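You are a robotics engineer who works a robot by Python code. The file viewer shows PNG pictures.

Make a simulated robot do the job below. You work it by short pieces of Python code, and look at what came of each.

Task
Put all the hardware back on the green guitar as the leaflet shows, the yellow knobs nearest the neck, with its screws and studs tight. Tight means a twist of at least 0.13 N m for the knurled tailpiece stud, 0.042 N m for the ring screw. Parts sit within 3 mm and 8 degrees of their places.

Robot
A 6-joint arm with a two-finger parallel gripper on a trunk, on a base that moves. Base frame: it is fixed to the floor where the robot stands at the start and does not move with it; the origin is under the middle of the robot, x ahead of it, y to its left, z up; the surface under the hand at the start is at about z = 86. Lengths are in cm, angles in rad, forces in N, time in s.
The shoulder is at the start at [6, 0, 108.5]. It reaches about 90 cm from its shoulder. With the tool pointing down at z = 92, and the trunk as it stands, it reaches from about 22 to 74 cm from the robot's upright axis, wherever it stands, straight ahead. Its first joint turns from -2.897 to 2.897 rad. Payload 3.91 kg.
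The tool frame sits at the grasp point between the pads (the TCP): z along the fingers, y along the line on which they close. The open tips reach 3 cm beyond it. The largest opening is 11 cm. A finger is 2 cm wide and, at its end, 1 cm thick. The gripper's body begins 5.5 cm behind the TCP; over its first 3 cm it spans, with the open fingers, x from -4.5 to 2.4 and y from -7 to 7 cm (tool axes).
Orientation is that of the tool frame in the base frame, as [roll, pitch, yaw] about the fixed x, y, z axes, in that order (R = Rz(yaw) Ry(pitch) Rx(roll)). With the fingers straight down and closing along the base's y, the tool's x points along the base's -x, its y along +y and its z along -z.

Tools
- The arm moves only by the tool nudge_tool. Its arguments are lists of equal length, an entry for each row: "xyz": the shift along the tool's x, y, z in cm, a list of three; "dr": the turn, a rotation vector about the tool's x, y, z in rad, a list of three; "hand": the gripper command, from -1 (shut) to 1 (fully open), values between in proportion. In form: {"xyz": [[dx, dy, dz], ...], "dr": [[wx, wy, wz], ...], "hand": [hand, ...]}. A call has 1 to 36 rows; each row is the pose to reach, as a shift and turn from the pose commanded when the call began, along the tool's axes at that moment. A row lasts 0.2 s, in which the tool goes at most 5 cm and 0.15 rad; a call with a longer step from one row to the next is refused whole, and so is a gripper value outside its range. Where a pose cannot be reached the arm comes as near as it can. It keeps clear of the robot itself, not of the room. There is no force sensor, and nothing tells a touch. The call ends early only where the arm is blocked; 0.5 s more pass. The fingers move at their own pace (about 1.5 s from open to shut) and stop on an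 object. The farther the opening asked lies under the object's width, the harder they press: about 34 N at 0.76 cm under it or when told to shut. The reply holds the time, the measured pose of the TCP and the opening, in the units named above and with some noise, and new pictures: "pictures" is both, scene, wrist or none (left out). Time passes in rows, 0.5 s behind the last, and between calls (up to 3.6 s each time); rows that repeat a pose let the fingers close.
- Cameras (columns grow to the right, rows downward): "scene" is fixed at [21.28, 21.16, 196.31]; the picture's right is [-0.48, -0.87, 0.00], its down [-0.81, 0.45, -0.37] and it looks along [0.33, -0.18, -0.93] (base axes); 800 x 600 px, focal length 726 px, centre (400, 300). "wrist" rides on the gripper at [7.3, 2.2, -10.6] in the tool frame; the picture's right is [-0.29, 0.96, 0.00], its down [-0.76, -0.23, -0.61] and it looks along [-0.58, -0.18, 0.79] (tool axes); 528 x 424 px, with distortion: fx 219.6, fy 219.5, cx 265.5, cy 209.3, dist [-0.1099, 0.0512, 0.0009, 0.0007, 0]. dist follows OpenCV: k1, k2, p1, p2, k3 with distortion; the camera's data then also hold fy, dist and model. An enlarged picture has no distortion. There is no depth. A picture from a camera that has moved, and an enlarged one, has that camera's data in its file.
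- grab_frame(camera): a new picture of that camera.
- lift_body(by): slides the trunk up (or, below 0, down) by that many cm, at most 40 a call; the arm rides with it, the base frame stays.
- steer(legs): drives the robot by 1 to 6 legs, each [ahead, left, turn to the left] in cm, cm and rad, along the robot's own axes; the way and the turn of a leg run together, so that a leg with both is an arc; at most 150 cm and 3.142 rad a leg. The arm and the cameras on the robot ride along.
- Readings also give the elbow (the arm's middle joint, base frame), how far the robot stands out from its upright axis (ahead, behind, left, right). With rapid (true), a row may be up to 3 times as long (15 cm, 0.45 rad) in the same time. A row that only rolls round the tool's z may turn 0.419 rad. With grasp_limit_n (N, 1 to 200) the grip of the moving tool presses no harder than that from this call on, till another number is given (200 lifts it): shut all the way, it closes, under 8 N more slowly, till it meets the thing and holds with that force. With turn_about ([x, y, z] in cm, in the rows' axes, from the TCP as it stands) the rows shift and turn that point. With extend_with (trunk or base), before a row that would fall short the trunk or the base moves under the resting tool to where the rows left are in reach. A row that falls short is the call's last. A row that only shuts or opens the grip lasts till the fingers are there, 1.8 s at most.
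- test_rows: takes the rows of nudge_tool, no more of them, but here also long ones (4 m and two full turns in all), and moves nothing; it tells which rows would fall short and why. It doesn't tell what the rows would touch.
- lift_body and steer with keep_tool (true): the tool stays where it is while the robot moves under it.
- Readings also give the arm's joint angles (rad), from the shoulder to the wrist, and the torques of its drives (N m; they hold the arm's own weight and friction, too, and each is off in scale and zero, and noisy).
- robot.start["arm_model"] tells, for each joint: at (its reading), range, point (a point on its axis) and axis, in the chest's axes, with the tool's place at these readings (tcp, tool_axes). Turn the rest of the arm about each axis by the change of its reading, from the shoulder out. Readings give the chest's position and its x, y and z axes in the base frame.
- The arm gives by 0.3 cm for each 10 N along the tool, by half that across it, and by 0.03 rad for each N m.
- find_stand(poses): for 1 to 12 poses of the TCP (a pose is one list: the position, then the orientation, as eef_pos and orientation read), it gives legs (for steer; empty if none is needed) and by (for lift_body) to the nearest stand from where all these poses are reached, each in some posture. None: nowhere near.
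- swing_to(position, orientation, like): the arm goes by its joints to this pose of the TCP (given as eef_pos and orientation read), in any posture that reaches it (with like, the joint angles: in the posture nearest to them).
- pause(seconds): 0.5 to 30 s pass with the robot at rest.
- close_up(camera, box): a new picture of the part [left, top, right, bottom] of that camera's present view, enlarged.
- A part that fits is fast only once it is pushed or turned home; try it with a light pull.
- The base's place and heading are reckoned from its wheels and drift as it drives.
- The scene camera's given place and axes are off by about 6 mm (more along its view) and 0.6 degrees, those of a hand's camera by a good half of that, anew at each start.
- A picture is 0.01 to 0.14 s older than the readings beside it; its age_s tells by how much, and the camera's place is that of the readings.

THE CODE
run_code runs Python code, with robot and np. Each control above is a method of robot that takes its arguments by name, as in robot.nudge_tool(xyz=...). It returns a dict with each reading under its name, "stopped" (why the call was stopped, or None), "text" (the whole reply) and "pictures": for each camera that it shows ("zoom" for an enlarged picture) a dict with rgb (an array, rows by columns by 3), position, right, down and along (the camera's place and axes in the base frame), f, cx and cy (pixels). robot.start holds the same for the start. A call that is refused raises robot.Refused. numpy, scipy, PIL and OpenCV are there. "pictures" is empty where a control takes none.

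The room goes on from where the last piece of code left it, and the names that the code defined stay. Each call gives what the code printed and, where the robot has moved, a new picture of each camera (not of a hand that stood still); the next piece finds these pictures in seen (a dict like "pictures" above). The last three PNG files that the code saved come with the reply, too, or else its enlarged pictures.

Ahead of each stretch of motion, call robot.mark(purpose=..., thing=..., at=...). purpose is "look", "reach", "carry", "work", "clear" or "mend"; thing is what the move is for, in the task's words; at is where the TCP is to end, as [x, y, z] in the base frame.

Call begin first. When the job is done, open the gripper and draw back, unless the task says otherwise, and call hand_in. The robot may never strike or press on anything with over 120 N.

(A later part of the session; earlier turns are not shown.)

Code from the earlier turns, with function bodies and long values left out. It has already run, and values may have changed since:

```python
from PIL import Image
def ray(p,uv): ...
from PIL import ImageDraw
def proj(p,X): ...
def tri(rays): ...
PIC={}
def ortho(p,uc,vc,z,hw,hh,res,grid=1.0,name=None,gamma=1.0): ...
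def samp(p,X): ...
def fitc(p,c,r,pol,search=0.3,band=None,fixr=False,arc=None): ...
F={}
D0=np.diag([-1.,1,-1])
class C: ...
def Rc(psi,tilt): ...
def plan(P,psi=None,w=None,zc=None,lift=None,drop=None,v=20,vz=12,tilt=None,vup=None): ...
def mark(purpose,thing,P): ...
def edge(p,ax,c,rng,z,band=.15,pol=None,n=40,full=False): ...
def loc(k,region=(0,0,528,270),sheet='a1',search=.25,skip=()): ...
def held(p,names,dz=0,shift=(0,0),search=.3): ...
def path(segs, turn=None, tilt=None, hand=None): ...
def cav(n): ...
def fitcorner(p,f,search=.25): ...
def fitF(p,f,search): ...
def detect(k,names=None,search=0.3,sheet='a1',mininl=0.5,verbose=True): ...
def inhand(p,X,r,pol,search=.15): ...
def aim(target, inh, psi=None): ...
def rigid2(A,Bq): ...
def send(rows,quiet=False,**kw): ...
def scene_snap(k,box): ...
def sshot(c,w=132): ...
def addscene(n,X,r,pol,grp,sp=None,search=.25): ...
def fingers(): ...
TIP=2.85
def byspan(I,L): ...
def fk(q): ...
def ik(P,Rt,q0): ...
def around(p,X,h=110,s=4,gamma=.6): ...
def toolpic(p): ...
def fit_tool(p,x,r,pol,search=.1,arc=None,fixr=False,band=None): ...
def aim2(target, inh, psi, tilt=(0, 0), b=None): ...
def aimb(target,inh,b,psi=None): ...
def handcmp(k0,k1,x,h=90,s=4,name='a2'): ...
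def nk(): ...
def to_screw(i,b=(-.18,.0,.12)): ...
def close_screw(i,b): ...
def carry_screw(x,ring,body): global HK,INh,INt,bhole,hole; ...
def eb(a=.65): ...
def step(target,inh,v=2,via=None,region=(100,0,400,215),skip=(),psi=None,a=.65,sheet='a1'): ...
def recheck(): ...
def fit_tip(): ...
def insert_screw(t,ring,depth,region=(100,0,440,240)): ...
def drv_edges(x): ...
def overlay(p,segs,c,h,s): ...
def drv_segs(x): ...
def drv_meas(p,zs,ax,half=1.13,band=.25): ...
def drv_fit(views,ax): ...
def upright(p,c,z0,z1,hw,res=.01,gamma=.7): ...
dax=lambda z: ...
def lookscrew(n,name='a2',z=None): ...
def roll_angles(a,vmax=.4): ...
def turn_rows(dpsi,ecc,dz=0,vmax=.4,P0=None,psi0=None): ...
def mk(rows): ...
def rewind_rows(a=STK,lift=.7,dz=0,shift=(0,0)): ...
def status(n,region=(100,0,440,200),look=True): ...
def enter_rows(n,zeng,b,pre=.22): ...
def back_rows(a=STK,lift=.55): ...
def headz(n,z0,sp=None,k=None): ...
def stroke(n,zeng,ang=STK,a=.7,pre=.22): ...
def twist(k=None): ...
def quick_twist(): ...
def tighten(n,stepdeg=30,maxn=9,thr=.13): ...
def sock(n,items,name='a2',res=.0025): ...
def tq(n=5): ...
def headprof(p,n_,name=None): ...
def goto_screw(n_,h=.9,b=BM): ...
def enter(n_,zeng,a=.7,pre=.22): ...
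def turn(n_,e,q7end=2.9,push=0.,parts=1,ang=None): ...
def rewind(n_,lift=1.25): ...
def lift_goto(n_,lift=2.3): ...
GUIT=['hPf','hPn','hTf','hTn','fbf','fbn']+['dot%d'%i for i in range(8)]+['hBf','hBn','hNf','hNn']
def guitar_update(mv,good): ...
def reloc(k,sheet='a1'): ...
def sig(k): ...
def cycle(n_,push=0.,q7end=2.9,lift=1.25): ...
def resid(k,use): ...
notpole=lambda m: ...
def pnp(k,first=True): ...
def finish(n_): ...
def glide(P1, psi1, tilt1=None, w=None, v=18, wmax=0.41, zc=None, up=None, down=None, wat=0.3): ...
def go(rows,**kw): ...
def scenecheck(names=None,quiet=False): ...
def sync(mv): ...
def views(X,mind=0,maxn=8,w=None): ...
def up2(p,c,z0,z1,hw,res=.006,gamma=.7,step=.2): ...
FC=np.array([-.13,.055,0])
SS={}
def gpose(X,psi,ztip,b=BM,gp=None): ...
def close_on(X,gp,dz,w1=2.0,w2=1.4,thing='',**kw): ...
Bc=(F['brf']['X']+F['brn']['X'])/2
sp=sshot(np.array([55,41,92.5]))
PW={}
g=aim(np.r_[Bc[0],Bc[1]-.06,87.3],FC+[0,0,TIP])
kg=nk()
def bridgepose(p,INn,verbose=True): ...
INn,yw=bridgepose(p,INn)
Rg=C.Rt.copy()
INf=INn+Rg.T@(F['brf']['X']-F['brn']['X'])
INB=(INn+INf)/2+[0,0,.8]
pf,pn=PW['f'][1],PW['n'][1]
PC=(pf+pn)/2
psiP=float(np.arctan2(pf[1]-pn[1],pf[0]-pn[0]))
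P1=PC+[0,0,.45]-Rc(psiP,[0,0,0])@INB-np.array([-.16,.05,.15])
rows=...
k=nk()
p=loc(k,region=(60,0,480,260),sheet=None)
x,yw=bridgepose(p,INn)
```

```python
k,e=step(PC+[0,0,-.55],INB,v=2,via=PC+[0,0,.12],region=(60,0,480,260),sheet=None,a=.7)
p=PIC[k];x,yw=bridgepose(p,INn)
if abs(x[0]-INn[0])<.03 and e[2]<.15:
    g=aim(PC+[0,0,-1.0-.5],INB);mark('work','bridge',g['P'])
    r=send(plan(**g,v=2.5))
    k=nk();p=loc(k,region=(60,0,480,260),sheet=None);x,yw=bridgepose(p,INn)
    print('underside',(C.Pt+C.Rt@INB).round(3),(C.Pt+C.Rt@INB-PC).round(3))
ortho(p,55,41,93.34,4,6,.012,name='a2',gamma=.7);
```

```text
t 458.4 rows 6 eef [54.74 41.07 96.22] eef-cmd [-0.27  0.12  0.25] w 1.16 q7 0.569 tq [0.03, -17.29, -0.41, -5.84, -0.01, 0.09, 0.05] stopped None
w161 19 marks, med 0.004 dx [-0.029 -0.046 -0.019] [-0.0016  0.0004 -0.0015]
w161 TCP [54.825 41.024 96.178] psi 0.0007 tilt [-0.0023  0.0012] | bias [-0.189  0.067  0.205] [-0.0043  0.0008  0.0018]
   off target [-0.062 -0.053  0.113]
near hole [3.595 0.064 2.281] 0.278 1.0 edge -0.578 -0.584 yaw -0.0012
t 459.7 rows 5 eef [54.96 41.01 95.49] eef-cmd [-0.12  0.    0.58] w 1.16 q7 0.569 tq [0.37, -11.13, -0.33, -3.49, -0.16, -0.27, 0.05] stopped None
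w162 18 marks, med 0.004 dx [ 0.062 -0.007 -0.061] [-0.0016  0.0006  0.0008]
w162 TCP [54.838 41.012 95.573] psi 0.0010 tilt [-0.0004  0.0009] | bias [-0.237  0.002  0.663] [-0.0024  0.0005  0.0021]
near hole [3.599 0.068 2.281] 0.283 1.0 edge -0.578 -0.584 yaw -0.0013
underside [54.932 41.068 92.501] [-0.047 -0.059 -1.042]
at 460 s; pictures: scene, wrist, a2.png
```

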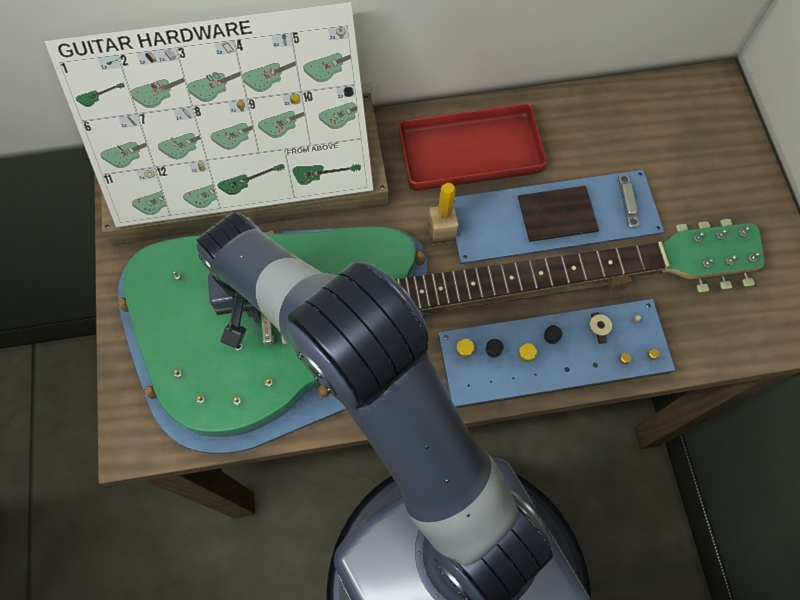

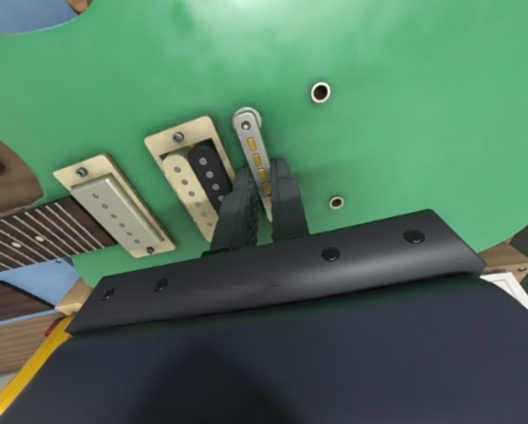

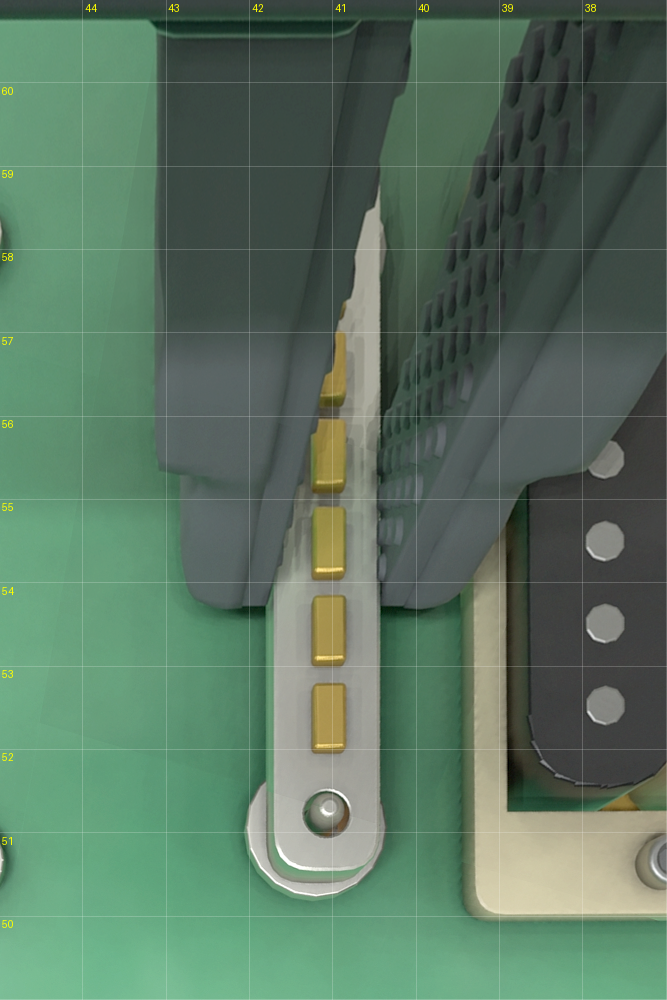

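```python
mark('clear','bridge',C.P+[0,0,3])
rows=plan(C.P+[0,0,.42],v=3);rows+=[(rows[-1][0],C.psi,C.tilt.copy(),1.9)]
r=send(rows)
Tc=(F['tpf']['X']+F['tpn']['X'])/2;psiT=float(np.arctan2(*(F['tpf']['X']-F['tpn']['X'])[[1,0]]));print(Tc,psiT)
Pg=gpose(Tc,psiT,87.36,b=(-.22,.12,.17))
mark('reach','tailpiece',Pg)
rows=path([(np.r_[C.P[:2],98.],8,.7),(np.r_[Pg[:2],97.],23,5),(Pg,10,0)],turn=(psiT-.001,1,1),hand=[(1,.3,2.9)])
r=go(rows)
k=nk();p=loc(k,region=(60,60,400,260))
print((C.Pt+C.Rt@(FC+[0,0,TIP])-Tc).round(3))
ortho(p,68,-21.3,87.6,4,6,.012,name='a2',gamma=.7);
sp=sshot(np.array([55,43,92.5]));ortho(sp,55,43,92.22,5,6,.012,name='a3',gamma=.8);
mv=scenecheck([m for m in GUIT if F[m]['on'] and 'sg' not in F[m]]+['yk0','yk5','nq0','nq5'])
```

```text
t 460.8 rows 4 eef [54.85 40.92 95.48] eef-cmd [-0.22 -0.09  0.15] w 1.9 q7 0.569 tq [0.2, -17.36, -0.45, -5.68, -0.04, 0.03, 0.05] stopped None
[ 68.03779696 -21.35022758  87.59463849] -0.08950778975672131
t 466.2 rows 22 eef [ 68.05 -21.64  90.3 ] eef-cmd [-0.07 -0.12  0.26] w 2.89 q7 -0.543 tq [0.02, -25.33, -0.36, -6.48, -0.05, -0.02, 0.08] stopped None
w163 3 marks, med 0.001 dx [-0.22   0.042 -0.133] [ 0.0004  0.0016 -0.0005]
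w163 TCP [ 67.914 -21.479  90.246] psi -0.0890 tilt [0.0025 0.0005] | bias [-0.209  0.035  0.206] [0.0005 0.0002 0.0015]
[ 0.009 -0.078 -0.199]
hTf [59.09 45.7  92.22] moved [-0.002 -0.   ] r 0.555 inl 0.92
hTn [50.91 45.67 92.22] moved [-0.     0.001] r 0.551 inl 1.00
dot0 [55.11 19.56 92.63] moved [ 0.002 -0.002] r 0.301 inl 1.00
dot1 [55.12 16.93 92.63] moved [ 0.001 -0.   ] r 0.300 inl 1.00
dot2 [55.13 13.96 92.63] moved [ 0.003 -0.001] r 0.300 inl 1.00
dot3 [55.15  8.83 92.63] moved [ 0.    -0.001] r 0.301 inl 1.00
dot4 [55.17  2.72 92.63] moved [0.004 0.   ] r 0.298 inl 1.00
dot5 [55.19 -1.98 92.63] moved [0.002 0.001] r 0.301 inl 1.00
dot6 [55.21 -7.25 92.63] moved [0.001 0.   ] r 0.301 inl 1.00
yk0 [52.6  37.66 93.16] moved [-0.002 -0.002] r 0.229 inl 1.00
yk5 [57.59 37.68 93.16] moved [-0.001 -0.   ] r 0.232 inl 1.00
nq0 [52.62 28.67 93.16] moved [0.002 0.002] r 0.238 inl 0.82
nq5 [57.61 28.71 93.16] moved [0.002 0.001] r 0.236 inl 0.77
at 466 s; pictures: scene, wrist, a1.png, a2.png, a3.png
```

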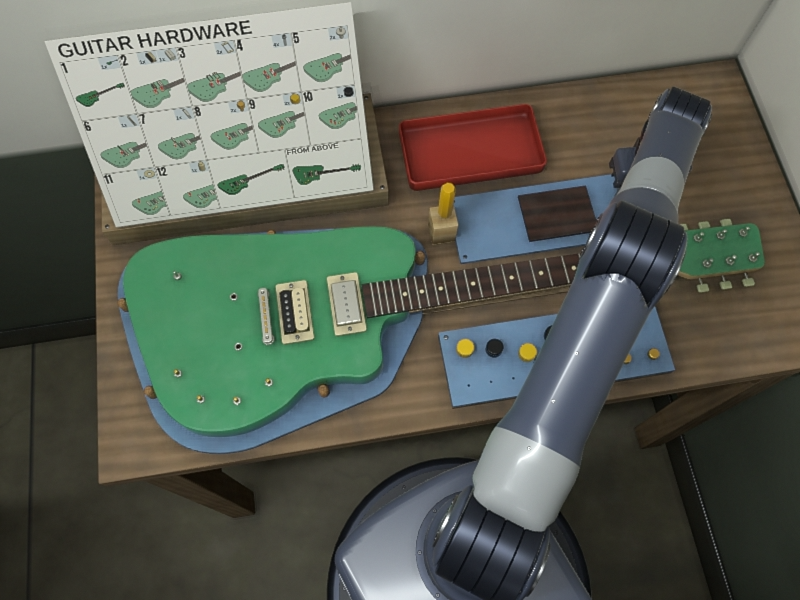

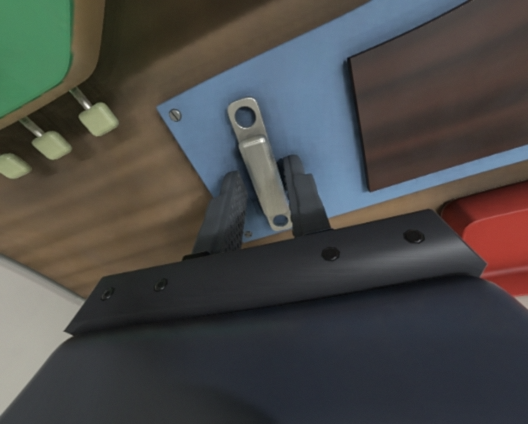

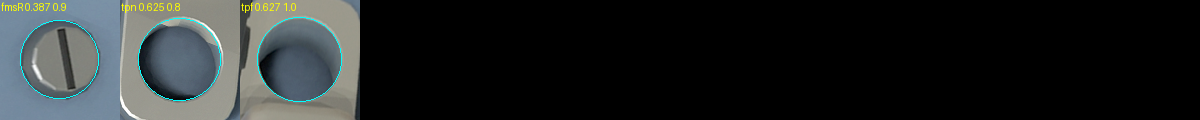

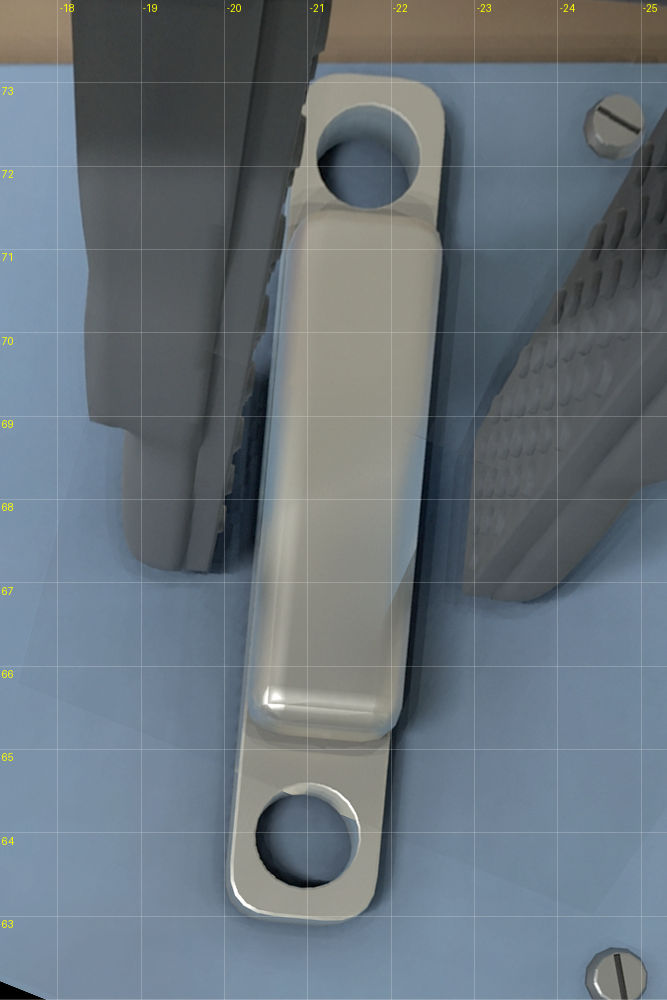

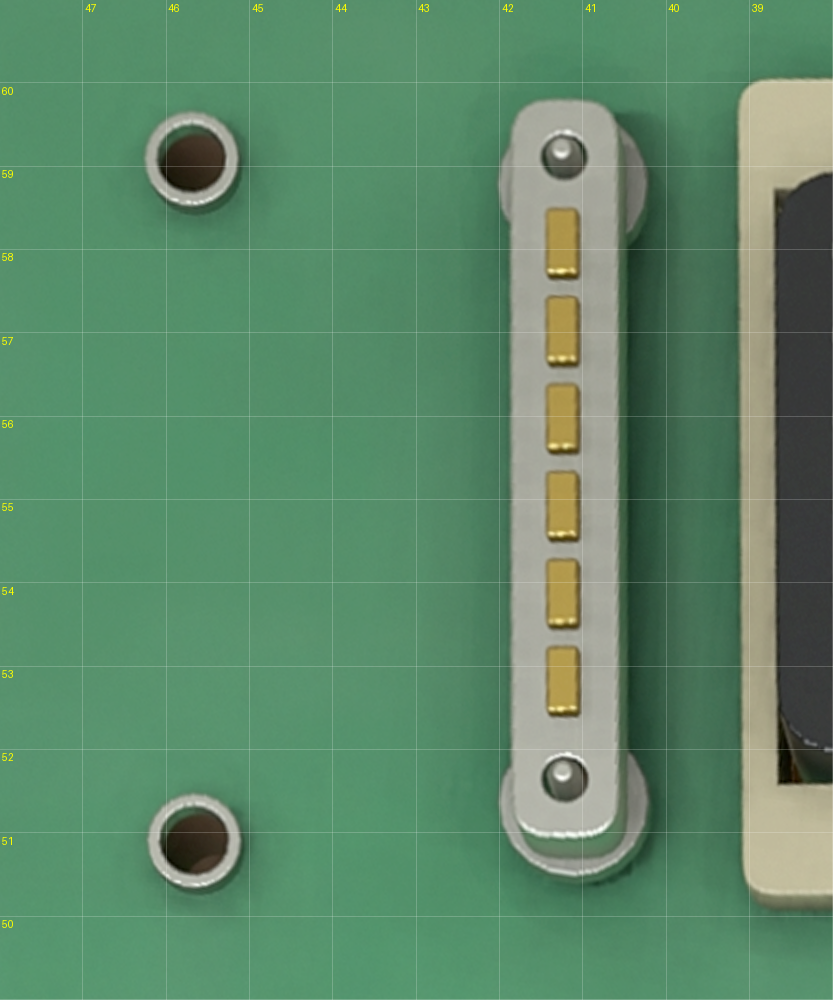

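```python
r=close_on(np.r_[Tc[:2],87.3],FC+[0,0,TIP],0,2.7,2.3,thing='tailpiece')
F['tpn']['on']=F['tpf']['on']=False
kg=nk();p=loc(kg,region=(60,60,400,260),sheet=None)
INn=C.Rt.T@(F['tpn']['X']-C.Pt);INf=C.Rt.T@(F['tpf']['X']-C.Pt);print(INn,INf)
def tailpose(p):
    a,q=fit_tool(p,INn,.62,'d',.15);b,q2=fit_tool(p,INf,.62,'d',.15,arc=(190,400))
    print('near',a.round(3),round(q['r'],3),q['inl'],'far',b.round(3),round(q2['r'],3),q2['inl'],'span',np.linalg.norm(a-b).round(3));return a,b
a,b=tailpose(p)
x=D0@INn;ortho(toolpic(p),x[0]+4.1,x[1],x[2],2.5,5.5,.01,name='a2',gamma=.7);
# pots and switch: triangulate from pictures already taken
for m,X in dict(pot0=(44.68,41.66,93.2),pot1=(42.65,46.57,93.2),pot2=(43.72,51.76,93.2),pot3=(48.2,54.9,93.2),sw=(64.3,54.28,93.2)).items():
    print(m,[v for v in views(np.array(X)) if int(v[3][1:].strip('ab'))>=140])
```

```text
t 467.3 rows 3 eef [ 68.   -21.36  90.19] eef-cmd [-0.11  0.08  0.25] w 1.75 q7 -0.541 tq [0.11, -26.11, -0.33, -6.24, 0.05, -0.02, 0.0] stopped None
w164 1 marks, med 0.002 dx [-0.163  0.114 -0.041] [ 0.0006  0.0007 -0.0061]
w164 TCP [ 67.936 -21.277  90.201] psi -0.0937 tilt [0.0036 0.0026] | bias [-0.178  0.158  0.257] [ 0.0015  0.0022 -0.0032]
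[ 3.9763946  -0.08861814  2.62199265] [-4.20759361 -0.05478121  2.58896317]
near [3.953 0.045 2.622] 0.621 0.7888888888888889 far [-4.268  0.062  2.589] 0.623 0.7222222222222222 span 8.221
pot0 [(12.8, 7, -92, 'w156'), (13.3, 7, -92, 'w155'), (14.2, 6, -92, 'w154'), (14.7, 7, -92, 'w153')]
pot1 []
pot2 []
pot3 [(17.6, 44, 73, 'w156')]
sw [(20.8, 52, 42, 'w148'), (20.8, 52, 42, 'w149'), (20.8, 52, 42, 'w150'), (21.2, 51, 42, 'w147'), (21.8, 49, 42, 'w146'), (22.5, 48, 43, 'w145')]
at 467 s; pictures: scene, wrist, a2.png
```

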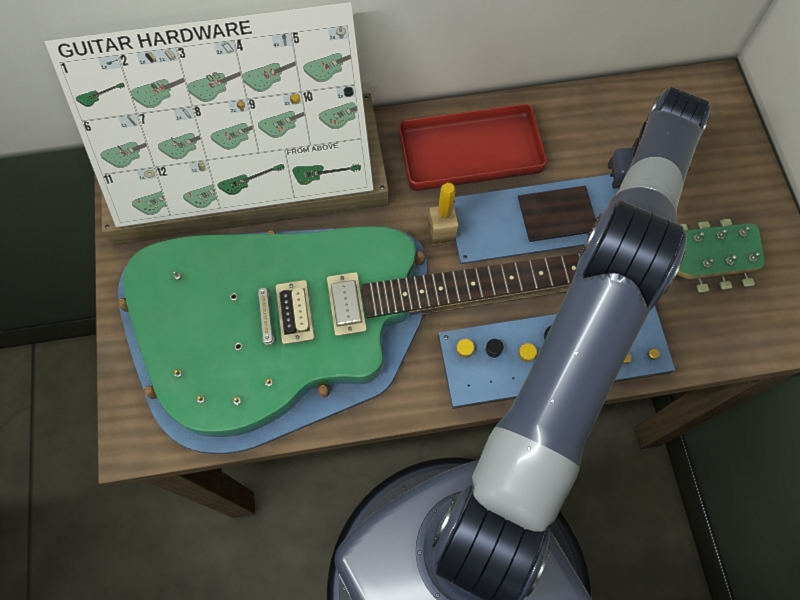

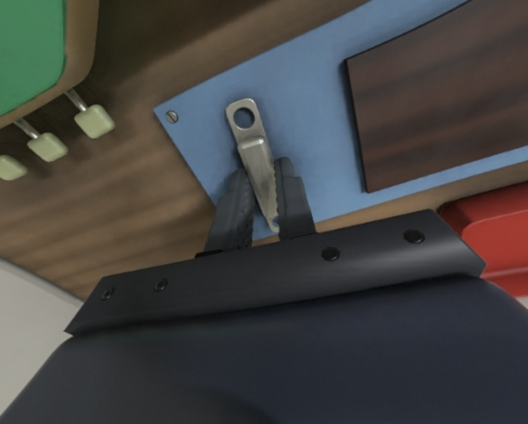

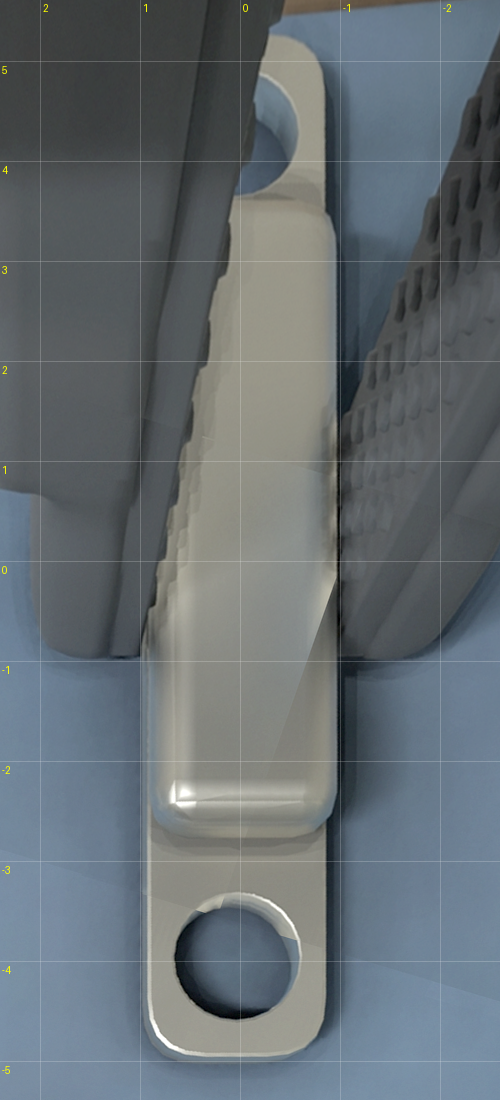

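```python
I=byspan(np.array([a,b]),8.184);print(I);INn,INf=I
def tile(p,X,r,hw=.45,res=.003,gamma=.8):
    im=Image.fromarray(ortho(p,X[0],X[1],X[2],hw,hw,res,grid=0,gamma=gamma));d=ImageDraw.Draw(im);h=im.size[0]/2-.5
    for r_ in np.atleast_1d(r): d.ellipse([h-r_/res,h-r_/res,h+r_/res,h+r_/res],outline=(255,0,0))
    return np.array(im)
POT={};tl=[]
for m,X,kk in(('pot0',(44.68,41.66,93.2),'w156'),('pot0',(44.68,41.66,93.2),'w153'),('pot3',(48.2,54.9,93.2),'w156')):
    X=np.array(X);qs=fitc(SS[m],X,.15,'r',.1,band=.04);qw=fitc(PIC[kk],qs['c'],.15,'r',.25,band=.04)
    T_=tri([ray(SS[m],proj(SS[m],qs['c'])),ray(PIC[kk],proj(PIC[kk],qw['c']))]);print(m,qs,qw,T_)
    tl+=[tile(SS[m],T_[0],[.15,.28]),tile(PIC[kk],T_[0],[.15,.28])]
X=np.array([64.3,54.28,93.2]);qs=fitc(SS['sw'],X,.08,'l',.1,band=.03);o,d=ray(SS['sw'],proj(SS['sw'],qs['c']));print(qs)
Image.fromarray(np.hstack(tl)).save('a1.png')
Image.fromarray(np.hstack([up2(PIC['w156'],[48.17,54.88,0],91.4,94,.9,res=.004),up2(PIC['w148'],[63.9,54.05,0],91.4,95.3,.9,res=.006),up2(PIC['w145'],[63.9,54.05,0],91.4,95.3,.9,res=.006)][0:3])).save('a2.png')
```

```text
[[ 3.96638804  0.05517586  2.56239358]
 [-4.21752874  0.07194079  2.52951441]]
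pot0 {'c': array([44.7489064 , 41.73481694, 93.2       ]), 'r': np.float64(0.1951315207449583), 'inl': 0.7333333333333333, 'con': 10.706765280230943} {'c': array([44.55983782, 41.47980615, 93.2       ]), 'r': np.float64(0.14672182957156213), 'inl': 0.43333333333333335, 'con': 17.01558373964176} (array([44.548838  , 41.60777426, 93.9425907 ]), [0.032, 0.032])
pot0 {'c': array([44.7489064 , 41.73481694, 93.2       ]), 'r': np.float64(0.1951315207449583), 'inl': 0.7333333333333333, 'con': 10.706765280230943} {'c': array([44.60992709, 41.49611884, 93.2       ]), 'r': np.float64(0.16710299889981184), 'inl': 0.4222222222222222, 'con': 16.387970958685774} (array([44.58693798, 41.61215277, 93.84232873]), [0.045, 0.045])
pot3 {'c': array([48.2344501 , 54.97412603, 93.2       ]), 'r': np.float64(0.17669568299368005), 'inl': 0.5333333333333333, 'con': 10.774733323795372} {'c': array([48.04443052, 54.96011583, 93.2       ]), 'r': np.float64(0.15848848475341434), 'inl': 0.4444444444444444, 'con': 13.961299463340582} (array([48.11998283, 54.94024749, 93.26182148]), [0.09, 0.09])
{'c': array([64.28552245, 54.28787137, 93.2       ]), 'r': np.float64(0.11737262204925043), 'inl': 0.6555555555555556, 'con': 17.1613589471609}
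at 467 s; pictures: a1.png, a2.png
```

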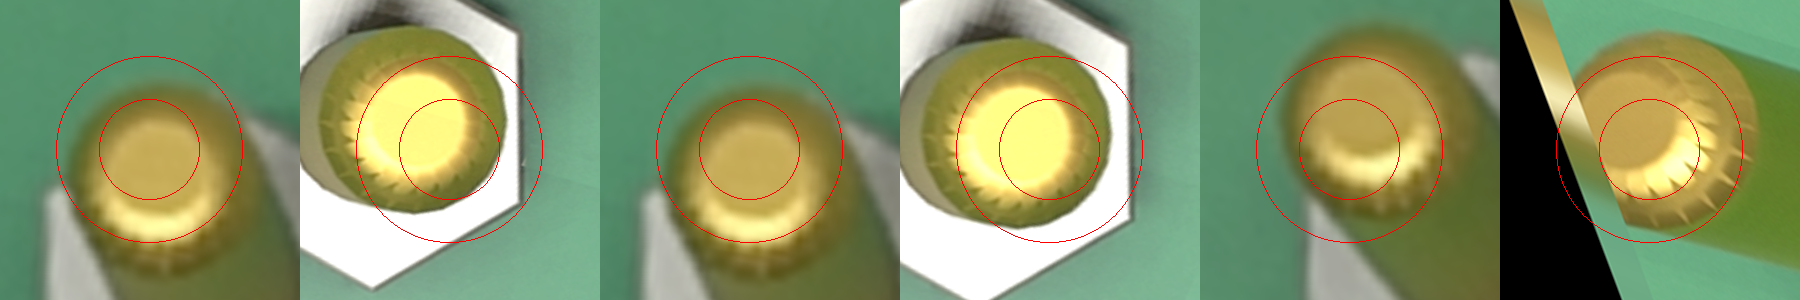

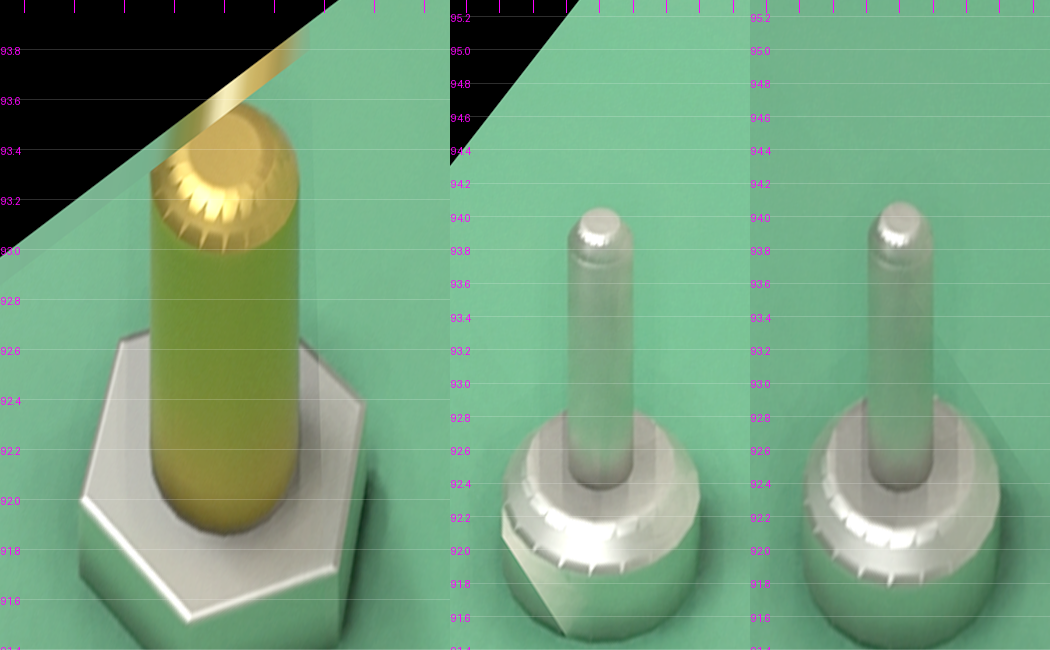

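```python
INT=(INn+INf)/2+[0,0,.5]
bf,bn=F['hTf']['X'],F['hTn']['X'];BC=(bf+bn)/2
yawin=float(np.arctan2(INf[1]-INn[1],INn[0]-INf[0]));psiT2=float(np.arctan2(bf[1]-bn[1],bf[0]-bn[0]))-yawin;print(BC,psiT2,yawin)
tl=np.array([C.tilt[0]+.001,C.tilt[1]+.003,0])
P1=BC+[0,0,.4]-Rc(psiT2,[0,.004,0])@INT-np.array([-.16,.07,.15])
rows=path([(C.P+[0,0,1.5],5,.5),(np.r_[C.P[:2],98.3],14,4),(np.array([57.5,2,98.3]),20,6),(np.r_[P1[:2],98.3],20,1.),(P1,6,0)],turn=(psiT2-.002,2,3),tilt=tl)
print(np.linalg.norm(np.diff([r_[0] for r_ in rows],axis=0),axis=1).max())
mark('carry','tailpiece',P1)
r=go(rows)
k=nk();p=loc(k,region=(0,0,480,260),skip=('hTn','hTf'))
a,b=tailpose(p);print(byspan(np.array([a,b]),8.184).round(3))
def tailoff(): print('near',(C.Pt+C.Rt@(INn+[0,0,.5])-bn).round(3),'far',(C.Pt+C.Rt@(INf+[0,0,.5])-bf).round(3))
tailoff()
Image.fromarray(np.hstack([tile(p,bn,[.42,.555],hw=1.2,res=.004),tile(p,bf,[.42,.555],hw=1.2,res=.004)])).save('a2.png')
```

```text
[55.00028602 45.68450497 92.22041585] 0.0014873742572603437 0.0020485179179229023
4.774664107407509
t 473.6 rows 27 eef [54.94 45.65 95.63] eef-cmd [-0.11  0.09  0.11] w 1.75 q7 0.648 tq [0.35, -19.32, -0.4, -5.71, 0.04, -0.01, 0.01] stopped None
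w165 18 marks, med 0.006 dx [-0.018  0.018  0.025] [-0.002   0.0002 -0.0008]
w165 TCP [54.832 45.724 95.59 ] psi -0.0009 tilt [0.0021 0.0027] | bias [-0.215  0.173  0.074] [-0.0009 -0.0007 -0.0004]
near [3.971 0.057 2.562] 0.63 1.0 far [-4.219  0.068  2.53 ] 0.619 0.7111111111111111 span 8.191
[[ 3.974  0.059  2.552]
 [-4.21   0.069  2.519]]
near [-0.05   0.119  0.318] far [-0.051  0.1    0.329]
at 474 s; pictures: scene, wrist, a1.png, a2.png
```

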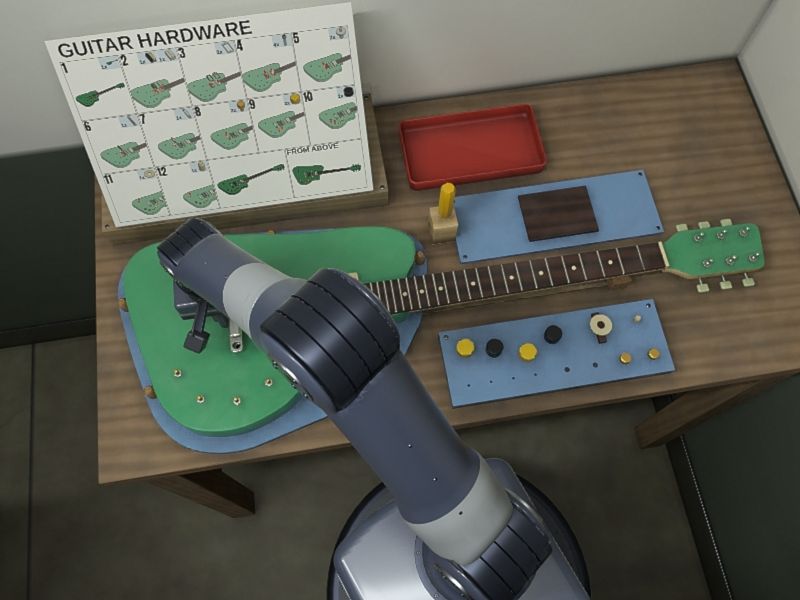

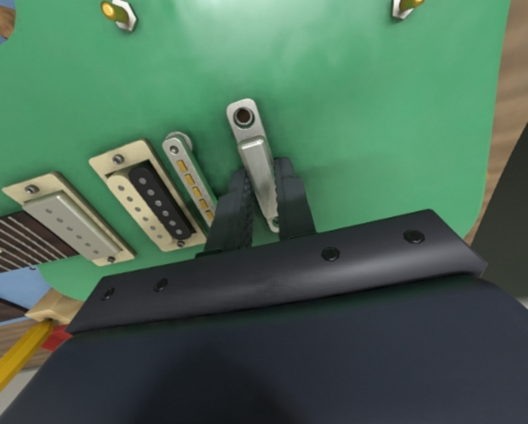

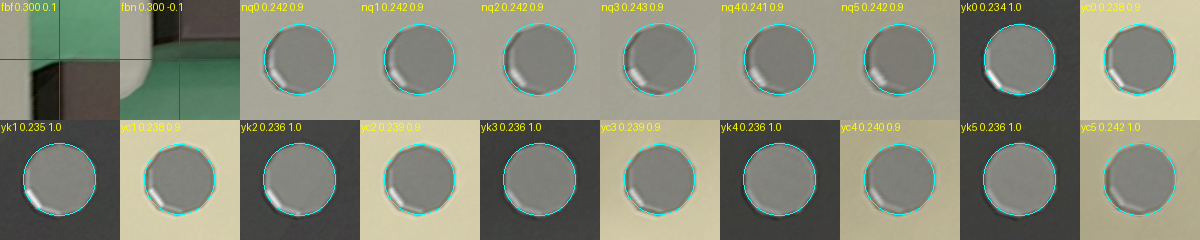

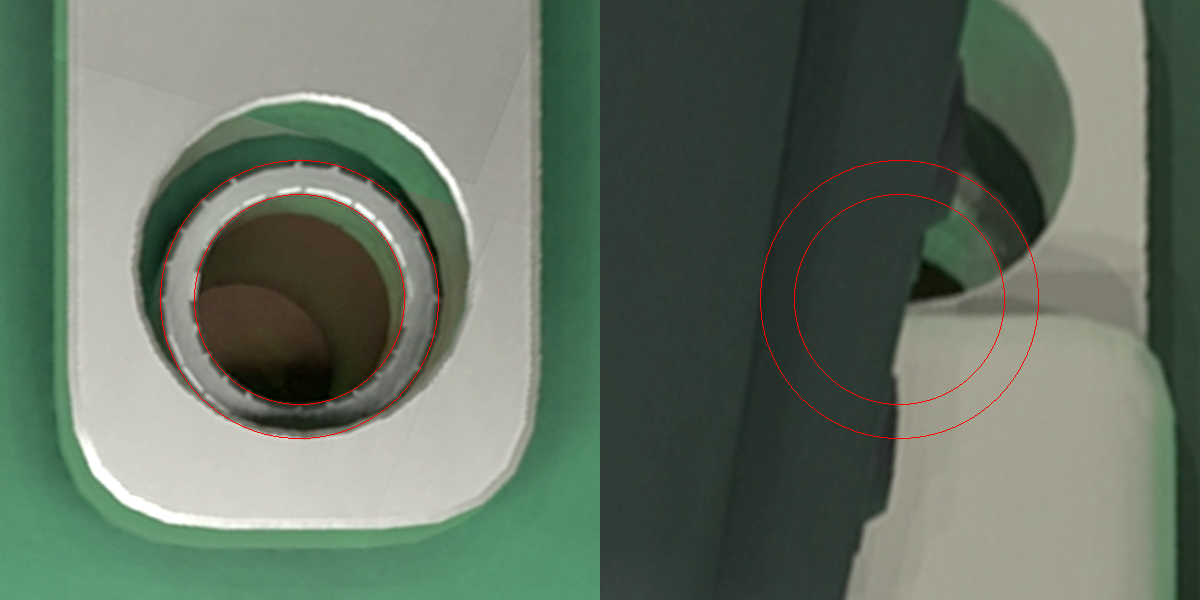

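```python
k,e=step(BC+[0,0,.08],INT,v=2,region=(0,60,400,260),sheet=None,skip=('hTn','hTf'),a=.85,psi=psiT2)
p=PIC[k];tailoff()
Image.fromarray(np.hstack([tile(p,bn,[.42,.555],hw=1.2,res=.004),tile(p,bf,[.42,.555],hw=1.2,res=.004)])).save('a2.png')
```

```text
t 474.7 rows 3 eef [54.85 45.43 95.47] eef-cmd [-0.24 -0.01  0.19] w 1.75 q7 0.646 tq [0.09, -19.42, -0.33, -5.93, 0.0, 0.11, 0.01] stopped None
w166 18 marks, med 0.005 dx [ 0.024 -0.05  -0.078] [-0.001   0.0005 -0.0003]
w166 TCP [54.896 45.536 95.398] psi -0.0013 tilt [0.0024 0.0026] | bias [-0.189  0.092  0.12 ] [-0.0007 -0.0007 -0.0032]
   off target [ 0.013 -0.078  0.051]
near [ 0.014 -0.067  0.125] far [ 0.013 -0.09   0.137]
at 475 s; pictures: scene, wrist, a2.png
```

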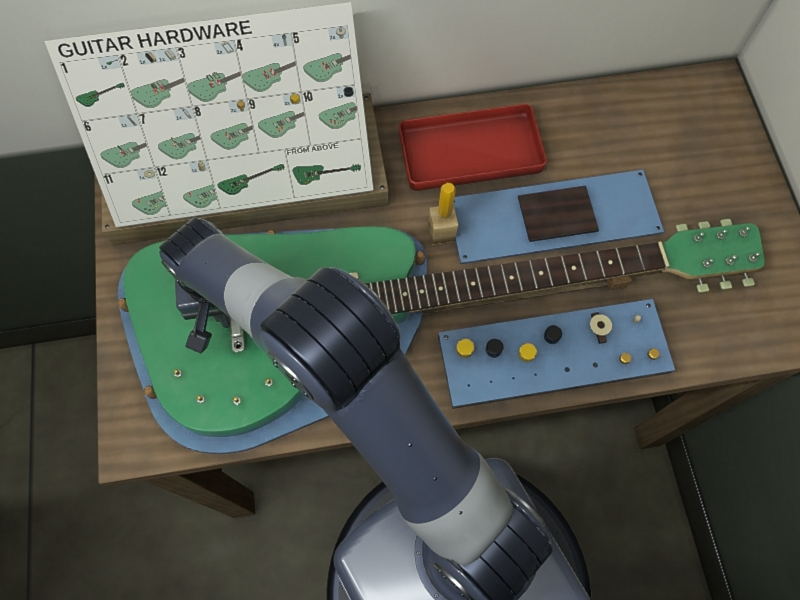

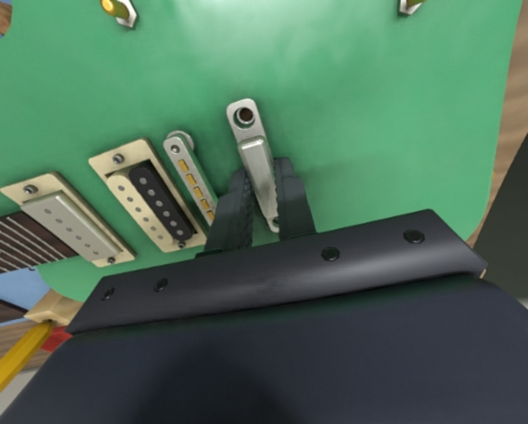

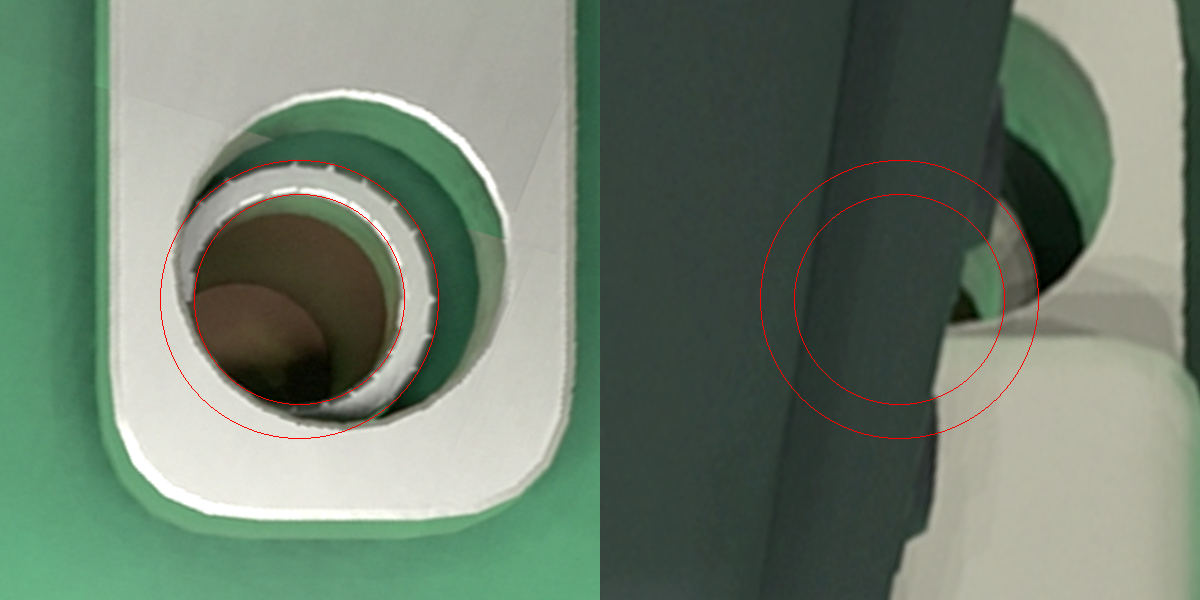

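```python
b=np.array([-.195,.09,.13])
g1=aimb(BC+[0,.012,.07],INT,b,psi=psiT2);g2=aimb(BC+[0,.012,-.2],INT,b,psi=psiT2)
r=send(path([(g1['P'],1,0),(g2['P'],1.5,0)],turn=(g1['psi']-.001,0,0)))
k=nk();p=loc(k,region=(0,60,400,260),sheet=None,skip=('hTn','hTf'));tailoff();a,b_=tailpose(p)
Image.fromarray(np.hstack([tile(p,bn,[.42,.555],hw=1.2,res=.004),tile(p,bf,[.42,.555],hw=1.2,res=.004)])).save('a2.png')
```

```text
t 475.8 rows 5 eef [54.88 45.49 95.24] eef-cmd [-0.2  -0.05  0.3 ] w 1.75 q7 0.639 tq [0.85, -17.49, -0.36, -5.54, -0.06, -0.03, -0.02] stopped None
w167 18 marks, med 0.005 dx [-0.079 -0.06   0.09 ] [-0.0014  0.0002 -0.0004]
w167 TCP [54.881 45.545 95.257] psi 0.0070 tilt [-0.      0.0005] | bias [-0.197  0.009  0.32 ] [-0.0031 -0.0029  0.0033]
near [ 0.005 -0.097 -0.024] far [ 0.003 -0.053  0.005]
near [3.971 0.058 2.562] 0.63 0.9 far [-4.221  0.066  2.53 ] 0.62 0.6888888888888889 span 8.192
at 476 s; pictures: scene, wrist, a2.png
```

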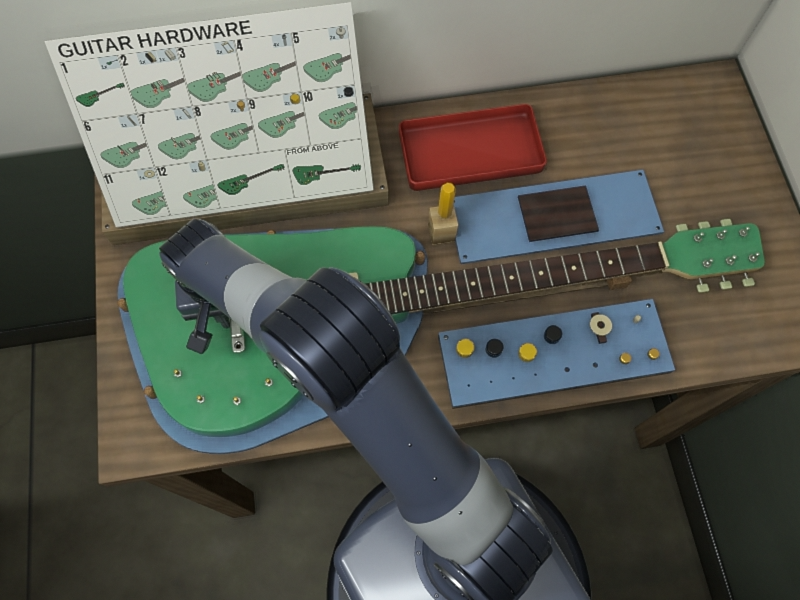

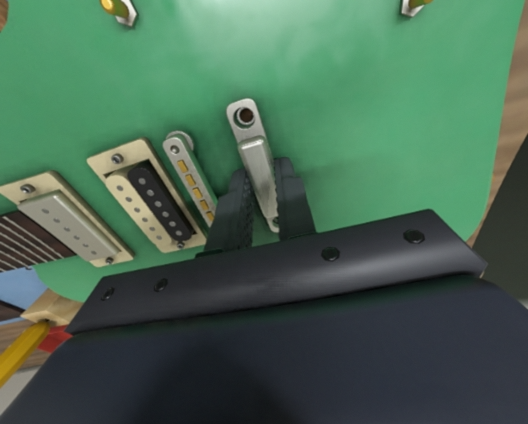

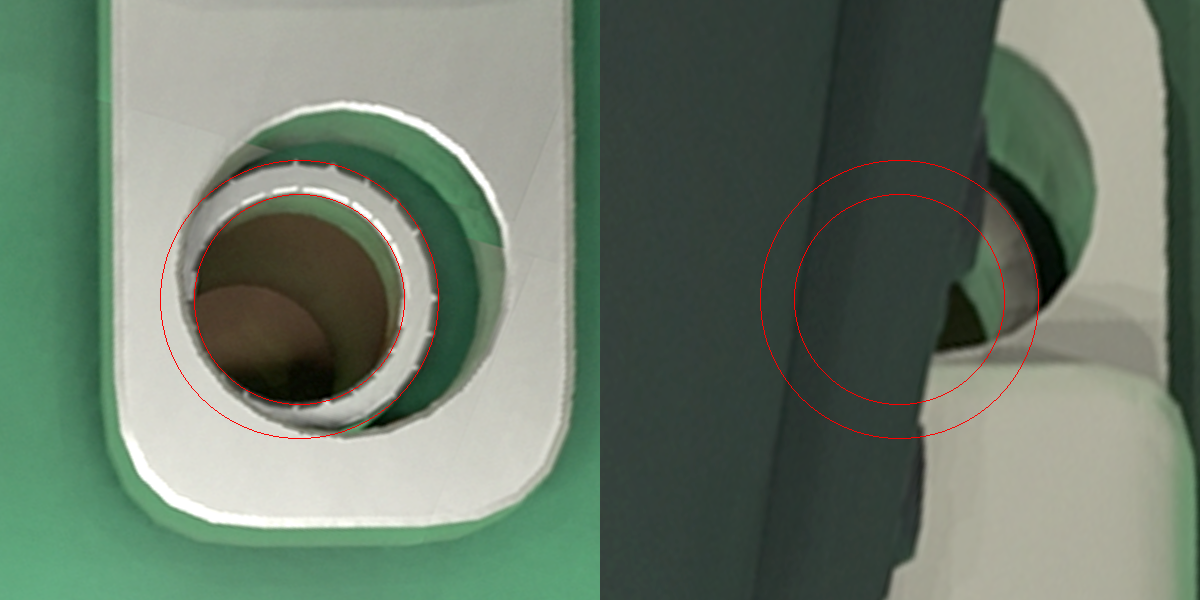

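```python
r=send(plan(C.P+[0,.13,.03],psi=C.psi-.003,v=1))
k=nk();p=loc(k,region=(0,60,400,260),sheet=None,skip=('hTn','hTf'));tailoff();a,b_=tailpose(p)
Image.fromarray(np.hstack([tile(p,bn,[.42,.555],hw=1.2,res=.004),tile(p,bf,[.42,.555],hw=1.2,res=.004)])).save('a2.png')
```

```text
t 476.8 rows 3 eef [54.95 45.72 95.14] eef-cmd [-0.13  0.06  0.17] w 1.75 q7 0.641 tq [-0.18, -19.63, -0.46, -5.62, -0.03, -0.06, 0.06] stopped None
w168 18 marks, med 0.005 dx [-0.075 -0.075 -0.008] [-0.0016  0.0009  0.0001]
w168 TCP [54.907 45.659 95.127] psi 0.0069 tilt [0.0004 0.0034] | bias [-0.171 -0.007  0.161] [-0.0026 -0.      0.0062]
near [ 0.022  0.018 -0.142] far [ 0.02   0.062 -0.137]
near [3.972 0.058 2.562] 0.629 0.8444444444444444 far [-4.221  0.064  2.53 ] 0.619 0.7 span 8.192
at 477 s; pictures: scene, wrist, a2.png
```

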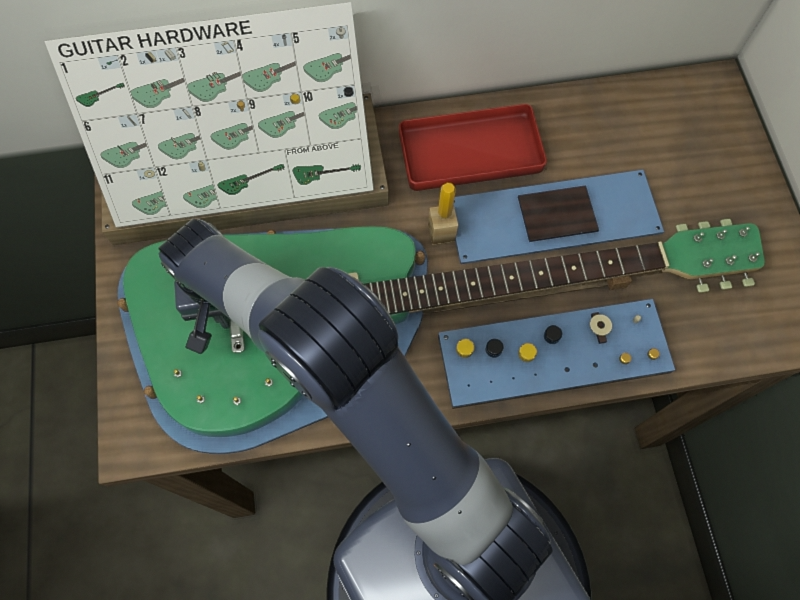

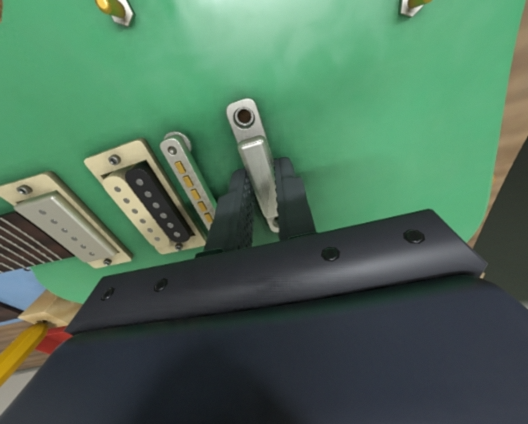

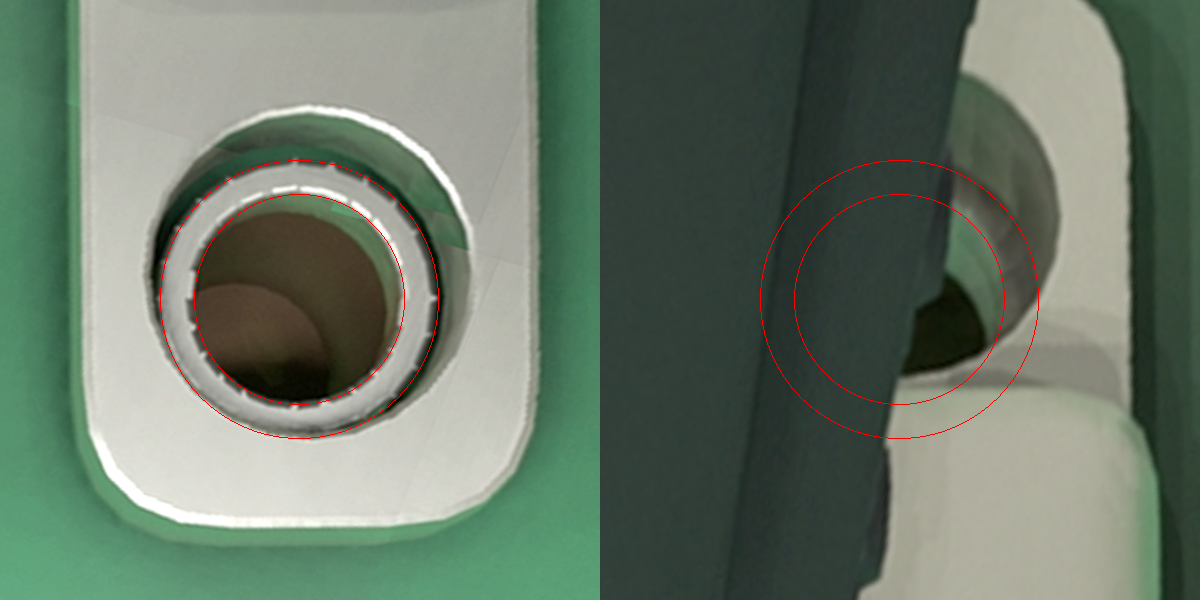

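```python
mark('work','tailpiece',C.P+[0,0,-.2])
r=send(plan(C.P+[-.01,-.03,-.5],v=2))
k=nk();p=loc(k,region=(0,0,528,260),sheet=None,skip=('hTn','hTf'));tailoff();a,b_=tailpose(p);kT=k
# side profile of the tailpiece from the earlier oblique picture, in its own axes
ex=(F['tpf']['X']-F['tpn']['X']);ex/=np.linalg.norm(ex);ey=np.array([-ex[1],ex[0],0])
def plane(p,o,e1,e2,r1,r2,res=.006,gamma=.7,step=.2):
    s=np.arange(r1[0],r1[1],res)+res/2;t=np.arange(r2[1],r2[0],-res)-res/2
    X=o+s[None,:,None]*e1+t[:,None,None]*e2
    im=Image.fromarray((255*(np.clip(samp(p,X),0,255)/255)**gamma).astype(np.uint8));dr=ImageDraw.Draw(im,'RGBA')
    for z in np.arange(np.ceil(r2[0]/step)*step,r2[1],step): dr.line([0,(r2[1]-z)/res,im.size[0],(r2[1]-z)/res],fill=(255,255,255,45));dr.text((1,(r2[1]-z)/res-5),'%.1f'%z,fill=(255,0,255))
    for x in np.arange(np.ceil(r1[0]/step)*step,r1[1],step): dr.line([(x-r1[0])/res,0,(x-r1[0])/res,im.size[1]],fill=(255,255,255,45));dr.text(((x-r1[0])/res,1),'%.1f'%x,fill=(255,0,255))
    return np.array(im)
ims=[]
for z in(0.6,0.7,0.8):
    o=F['tpn']['X']+[0,0,z]
    ims.append(np.hstack([plane(PIC[kk],o,-ey,ex,(-1.3,1.3),(.6,2.2),res=.006) for kk in('w8','w157','w18','s0')]))
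Image.fromarray(np.vstack(ims)).save('a1.png')
Image.fromarray(np.hstack([up2(PIC[kk],F[m]['X'],87.6,90.6,1.1,res=.005) for m,kk in[('stud0','w34'),('stud0','w46'),('stud1','w40'),('stud0','w151')]])).save('a2.png')
ims=[np.hstack([tile(p,np.r_[bn[:2],z],[.42],hw=.7,res=.0035,gamma=.5) for z in(90.3,90.5,90.7,90.9)])]
Image.fromarray(np.vstack(ims)).save('a3.png')
```

```text
t 477.6 rows 4 eef [54.79 45.62 94.94] eef-cmd [-0.28 -0.01  0.47] w 1.75 q7 0.649 tq [0.09, -15.34, -0.4, -4.44, 0.4, 0.35, -0.06] stopped None
w169 17 marks, med 0.005 dx [-0.003 -0.044 -0.003] [-0.0009 -0.0002 -0.0006]
w169 TCP [54.861 45.687 94.973] psi -0.0013 tilt [-0.      0.0006] | bias [-0.206  0.051  0.506] [-0.0031 -0.0028 -0.002 ]
near [-0.015  0.078 -0.308] far [-0.016  0.054 -0.28 ]
near [3.972 0.058 2.562] 0.63 1.0 far [-4.221  0.065  2.53 ] 0.621 0.5666666666666667 span 8.194
at 478 s; pictures: scene, wrist, a1.png, a2.png, a3.png
```

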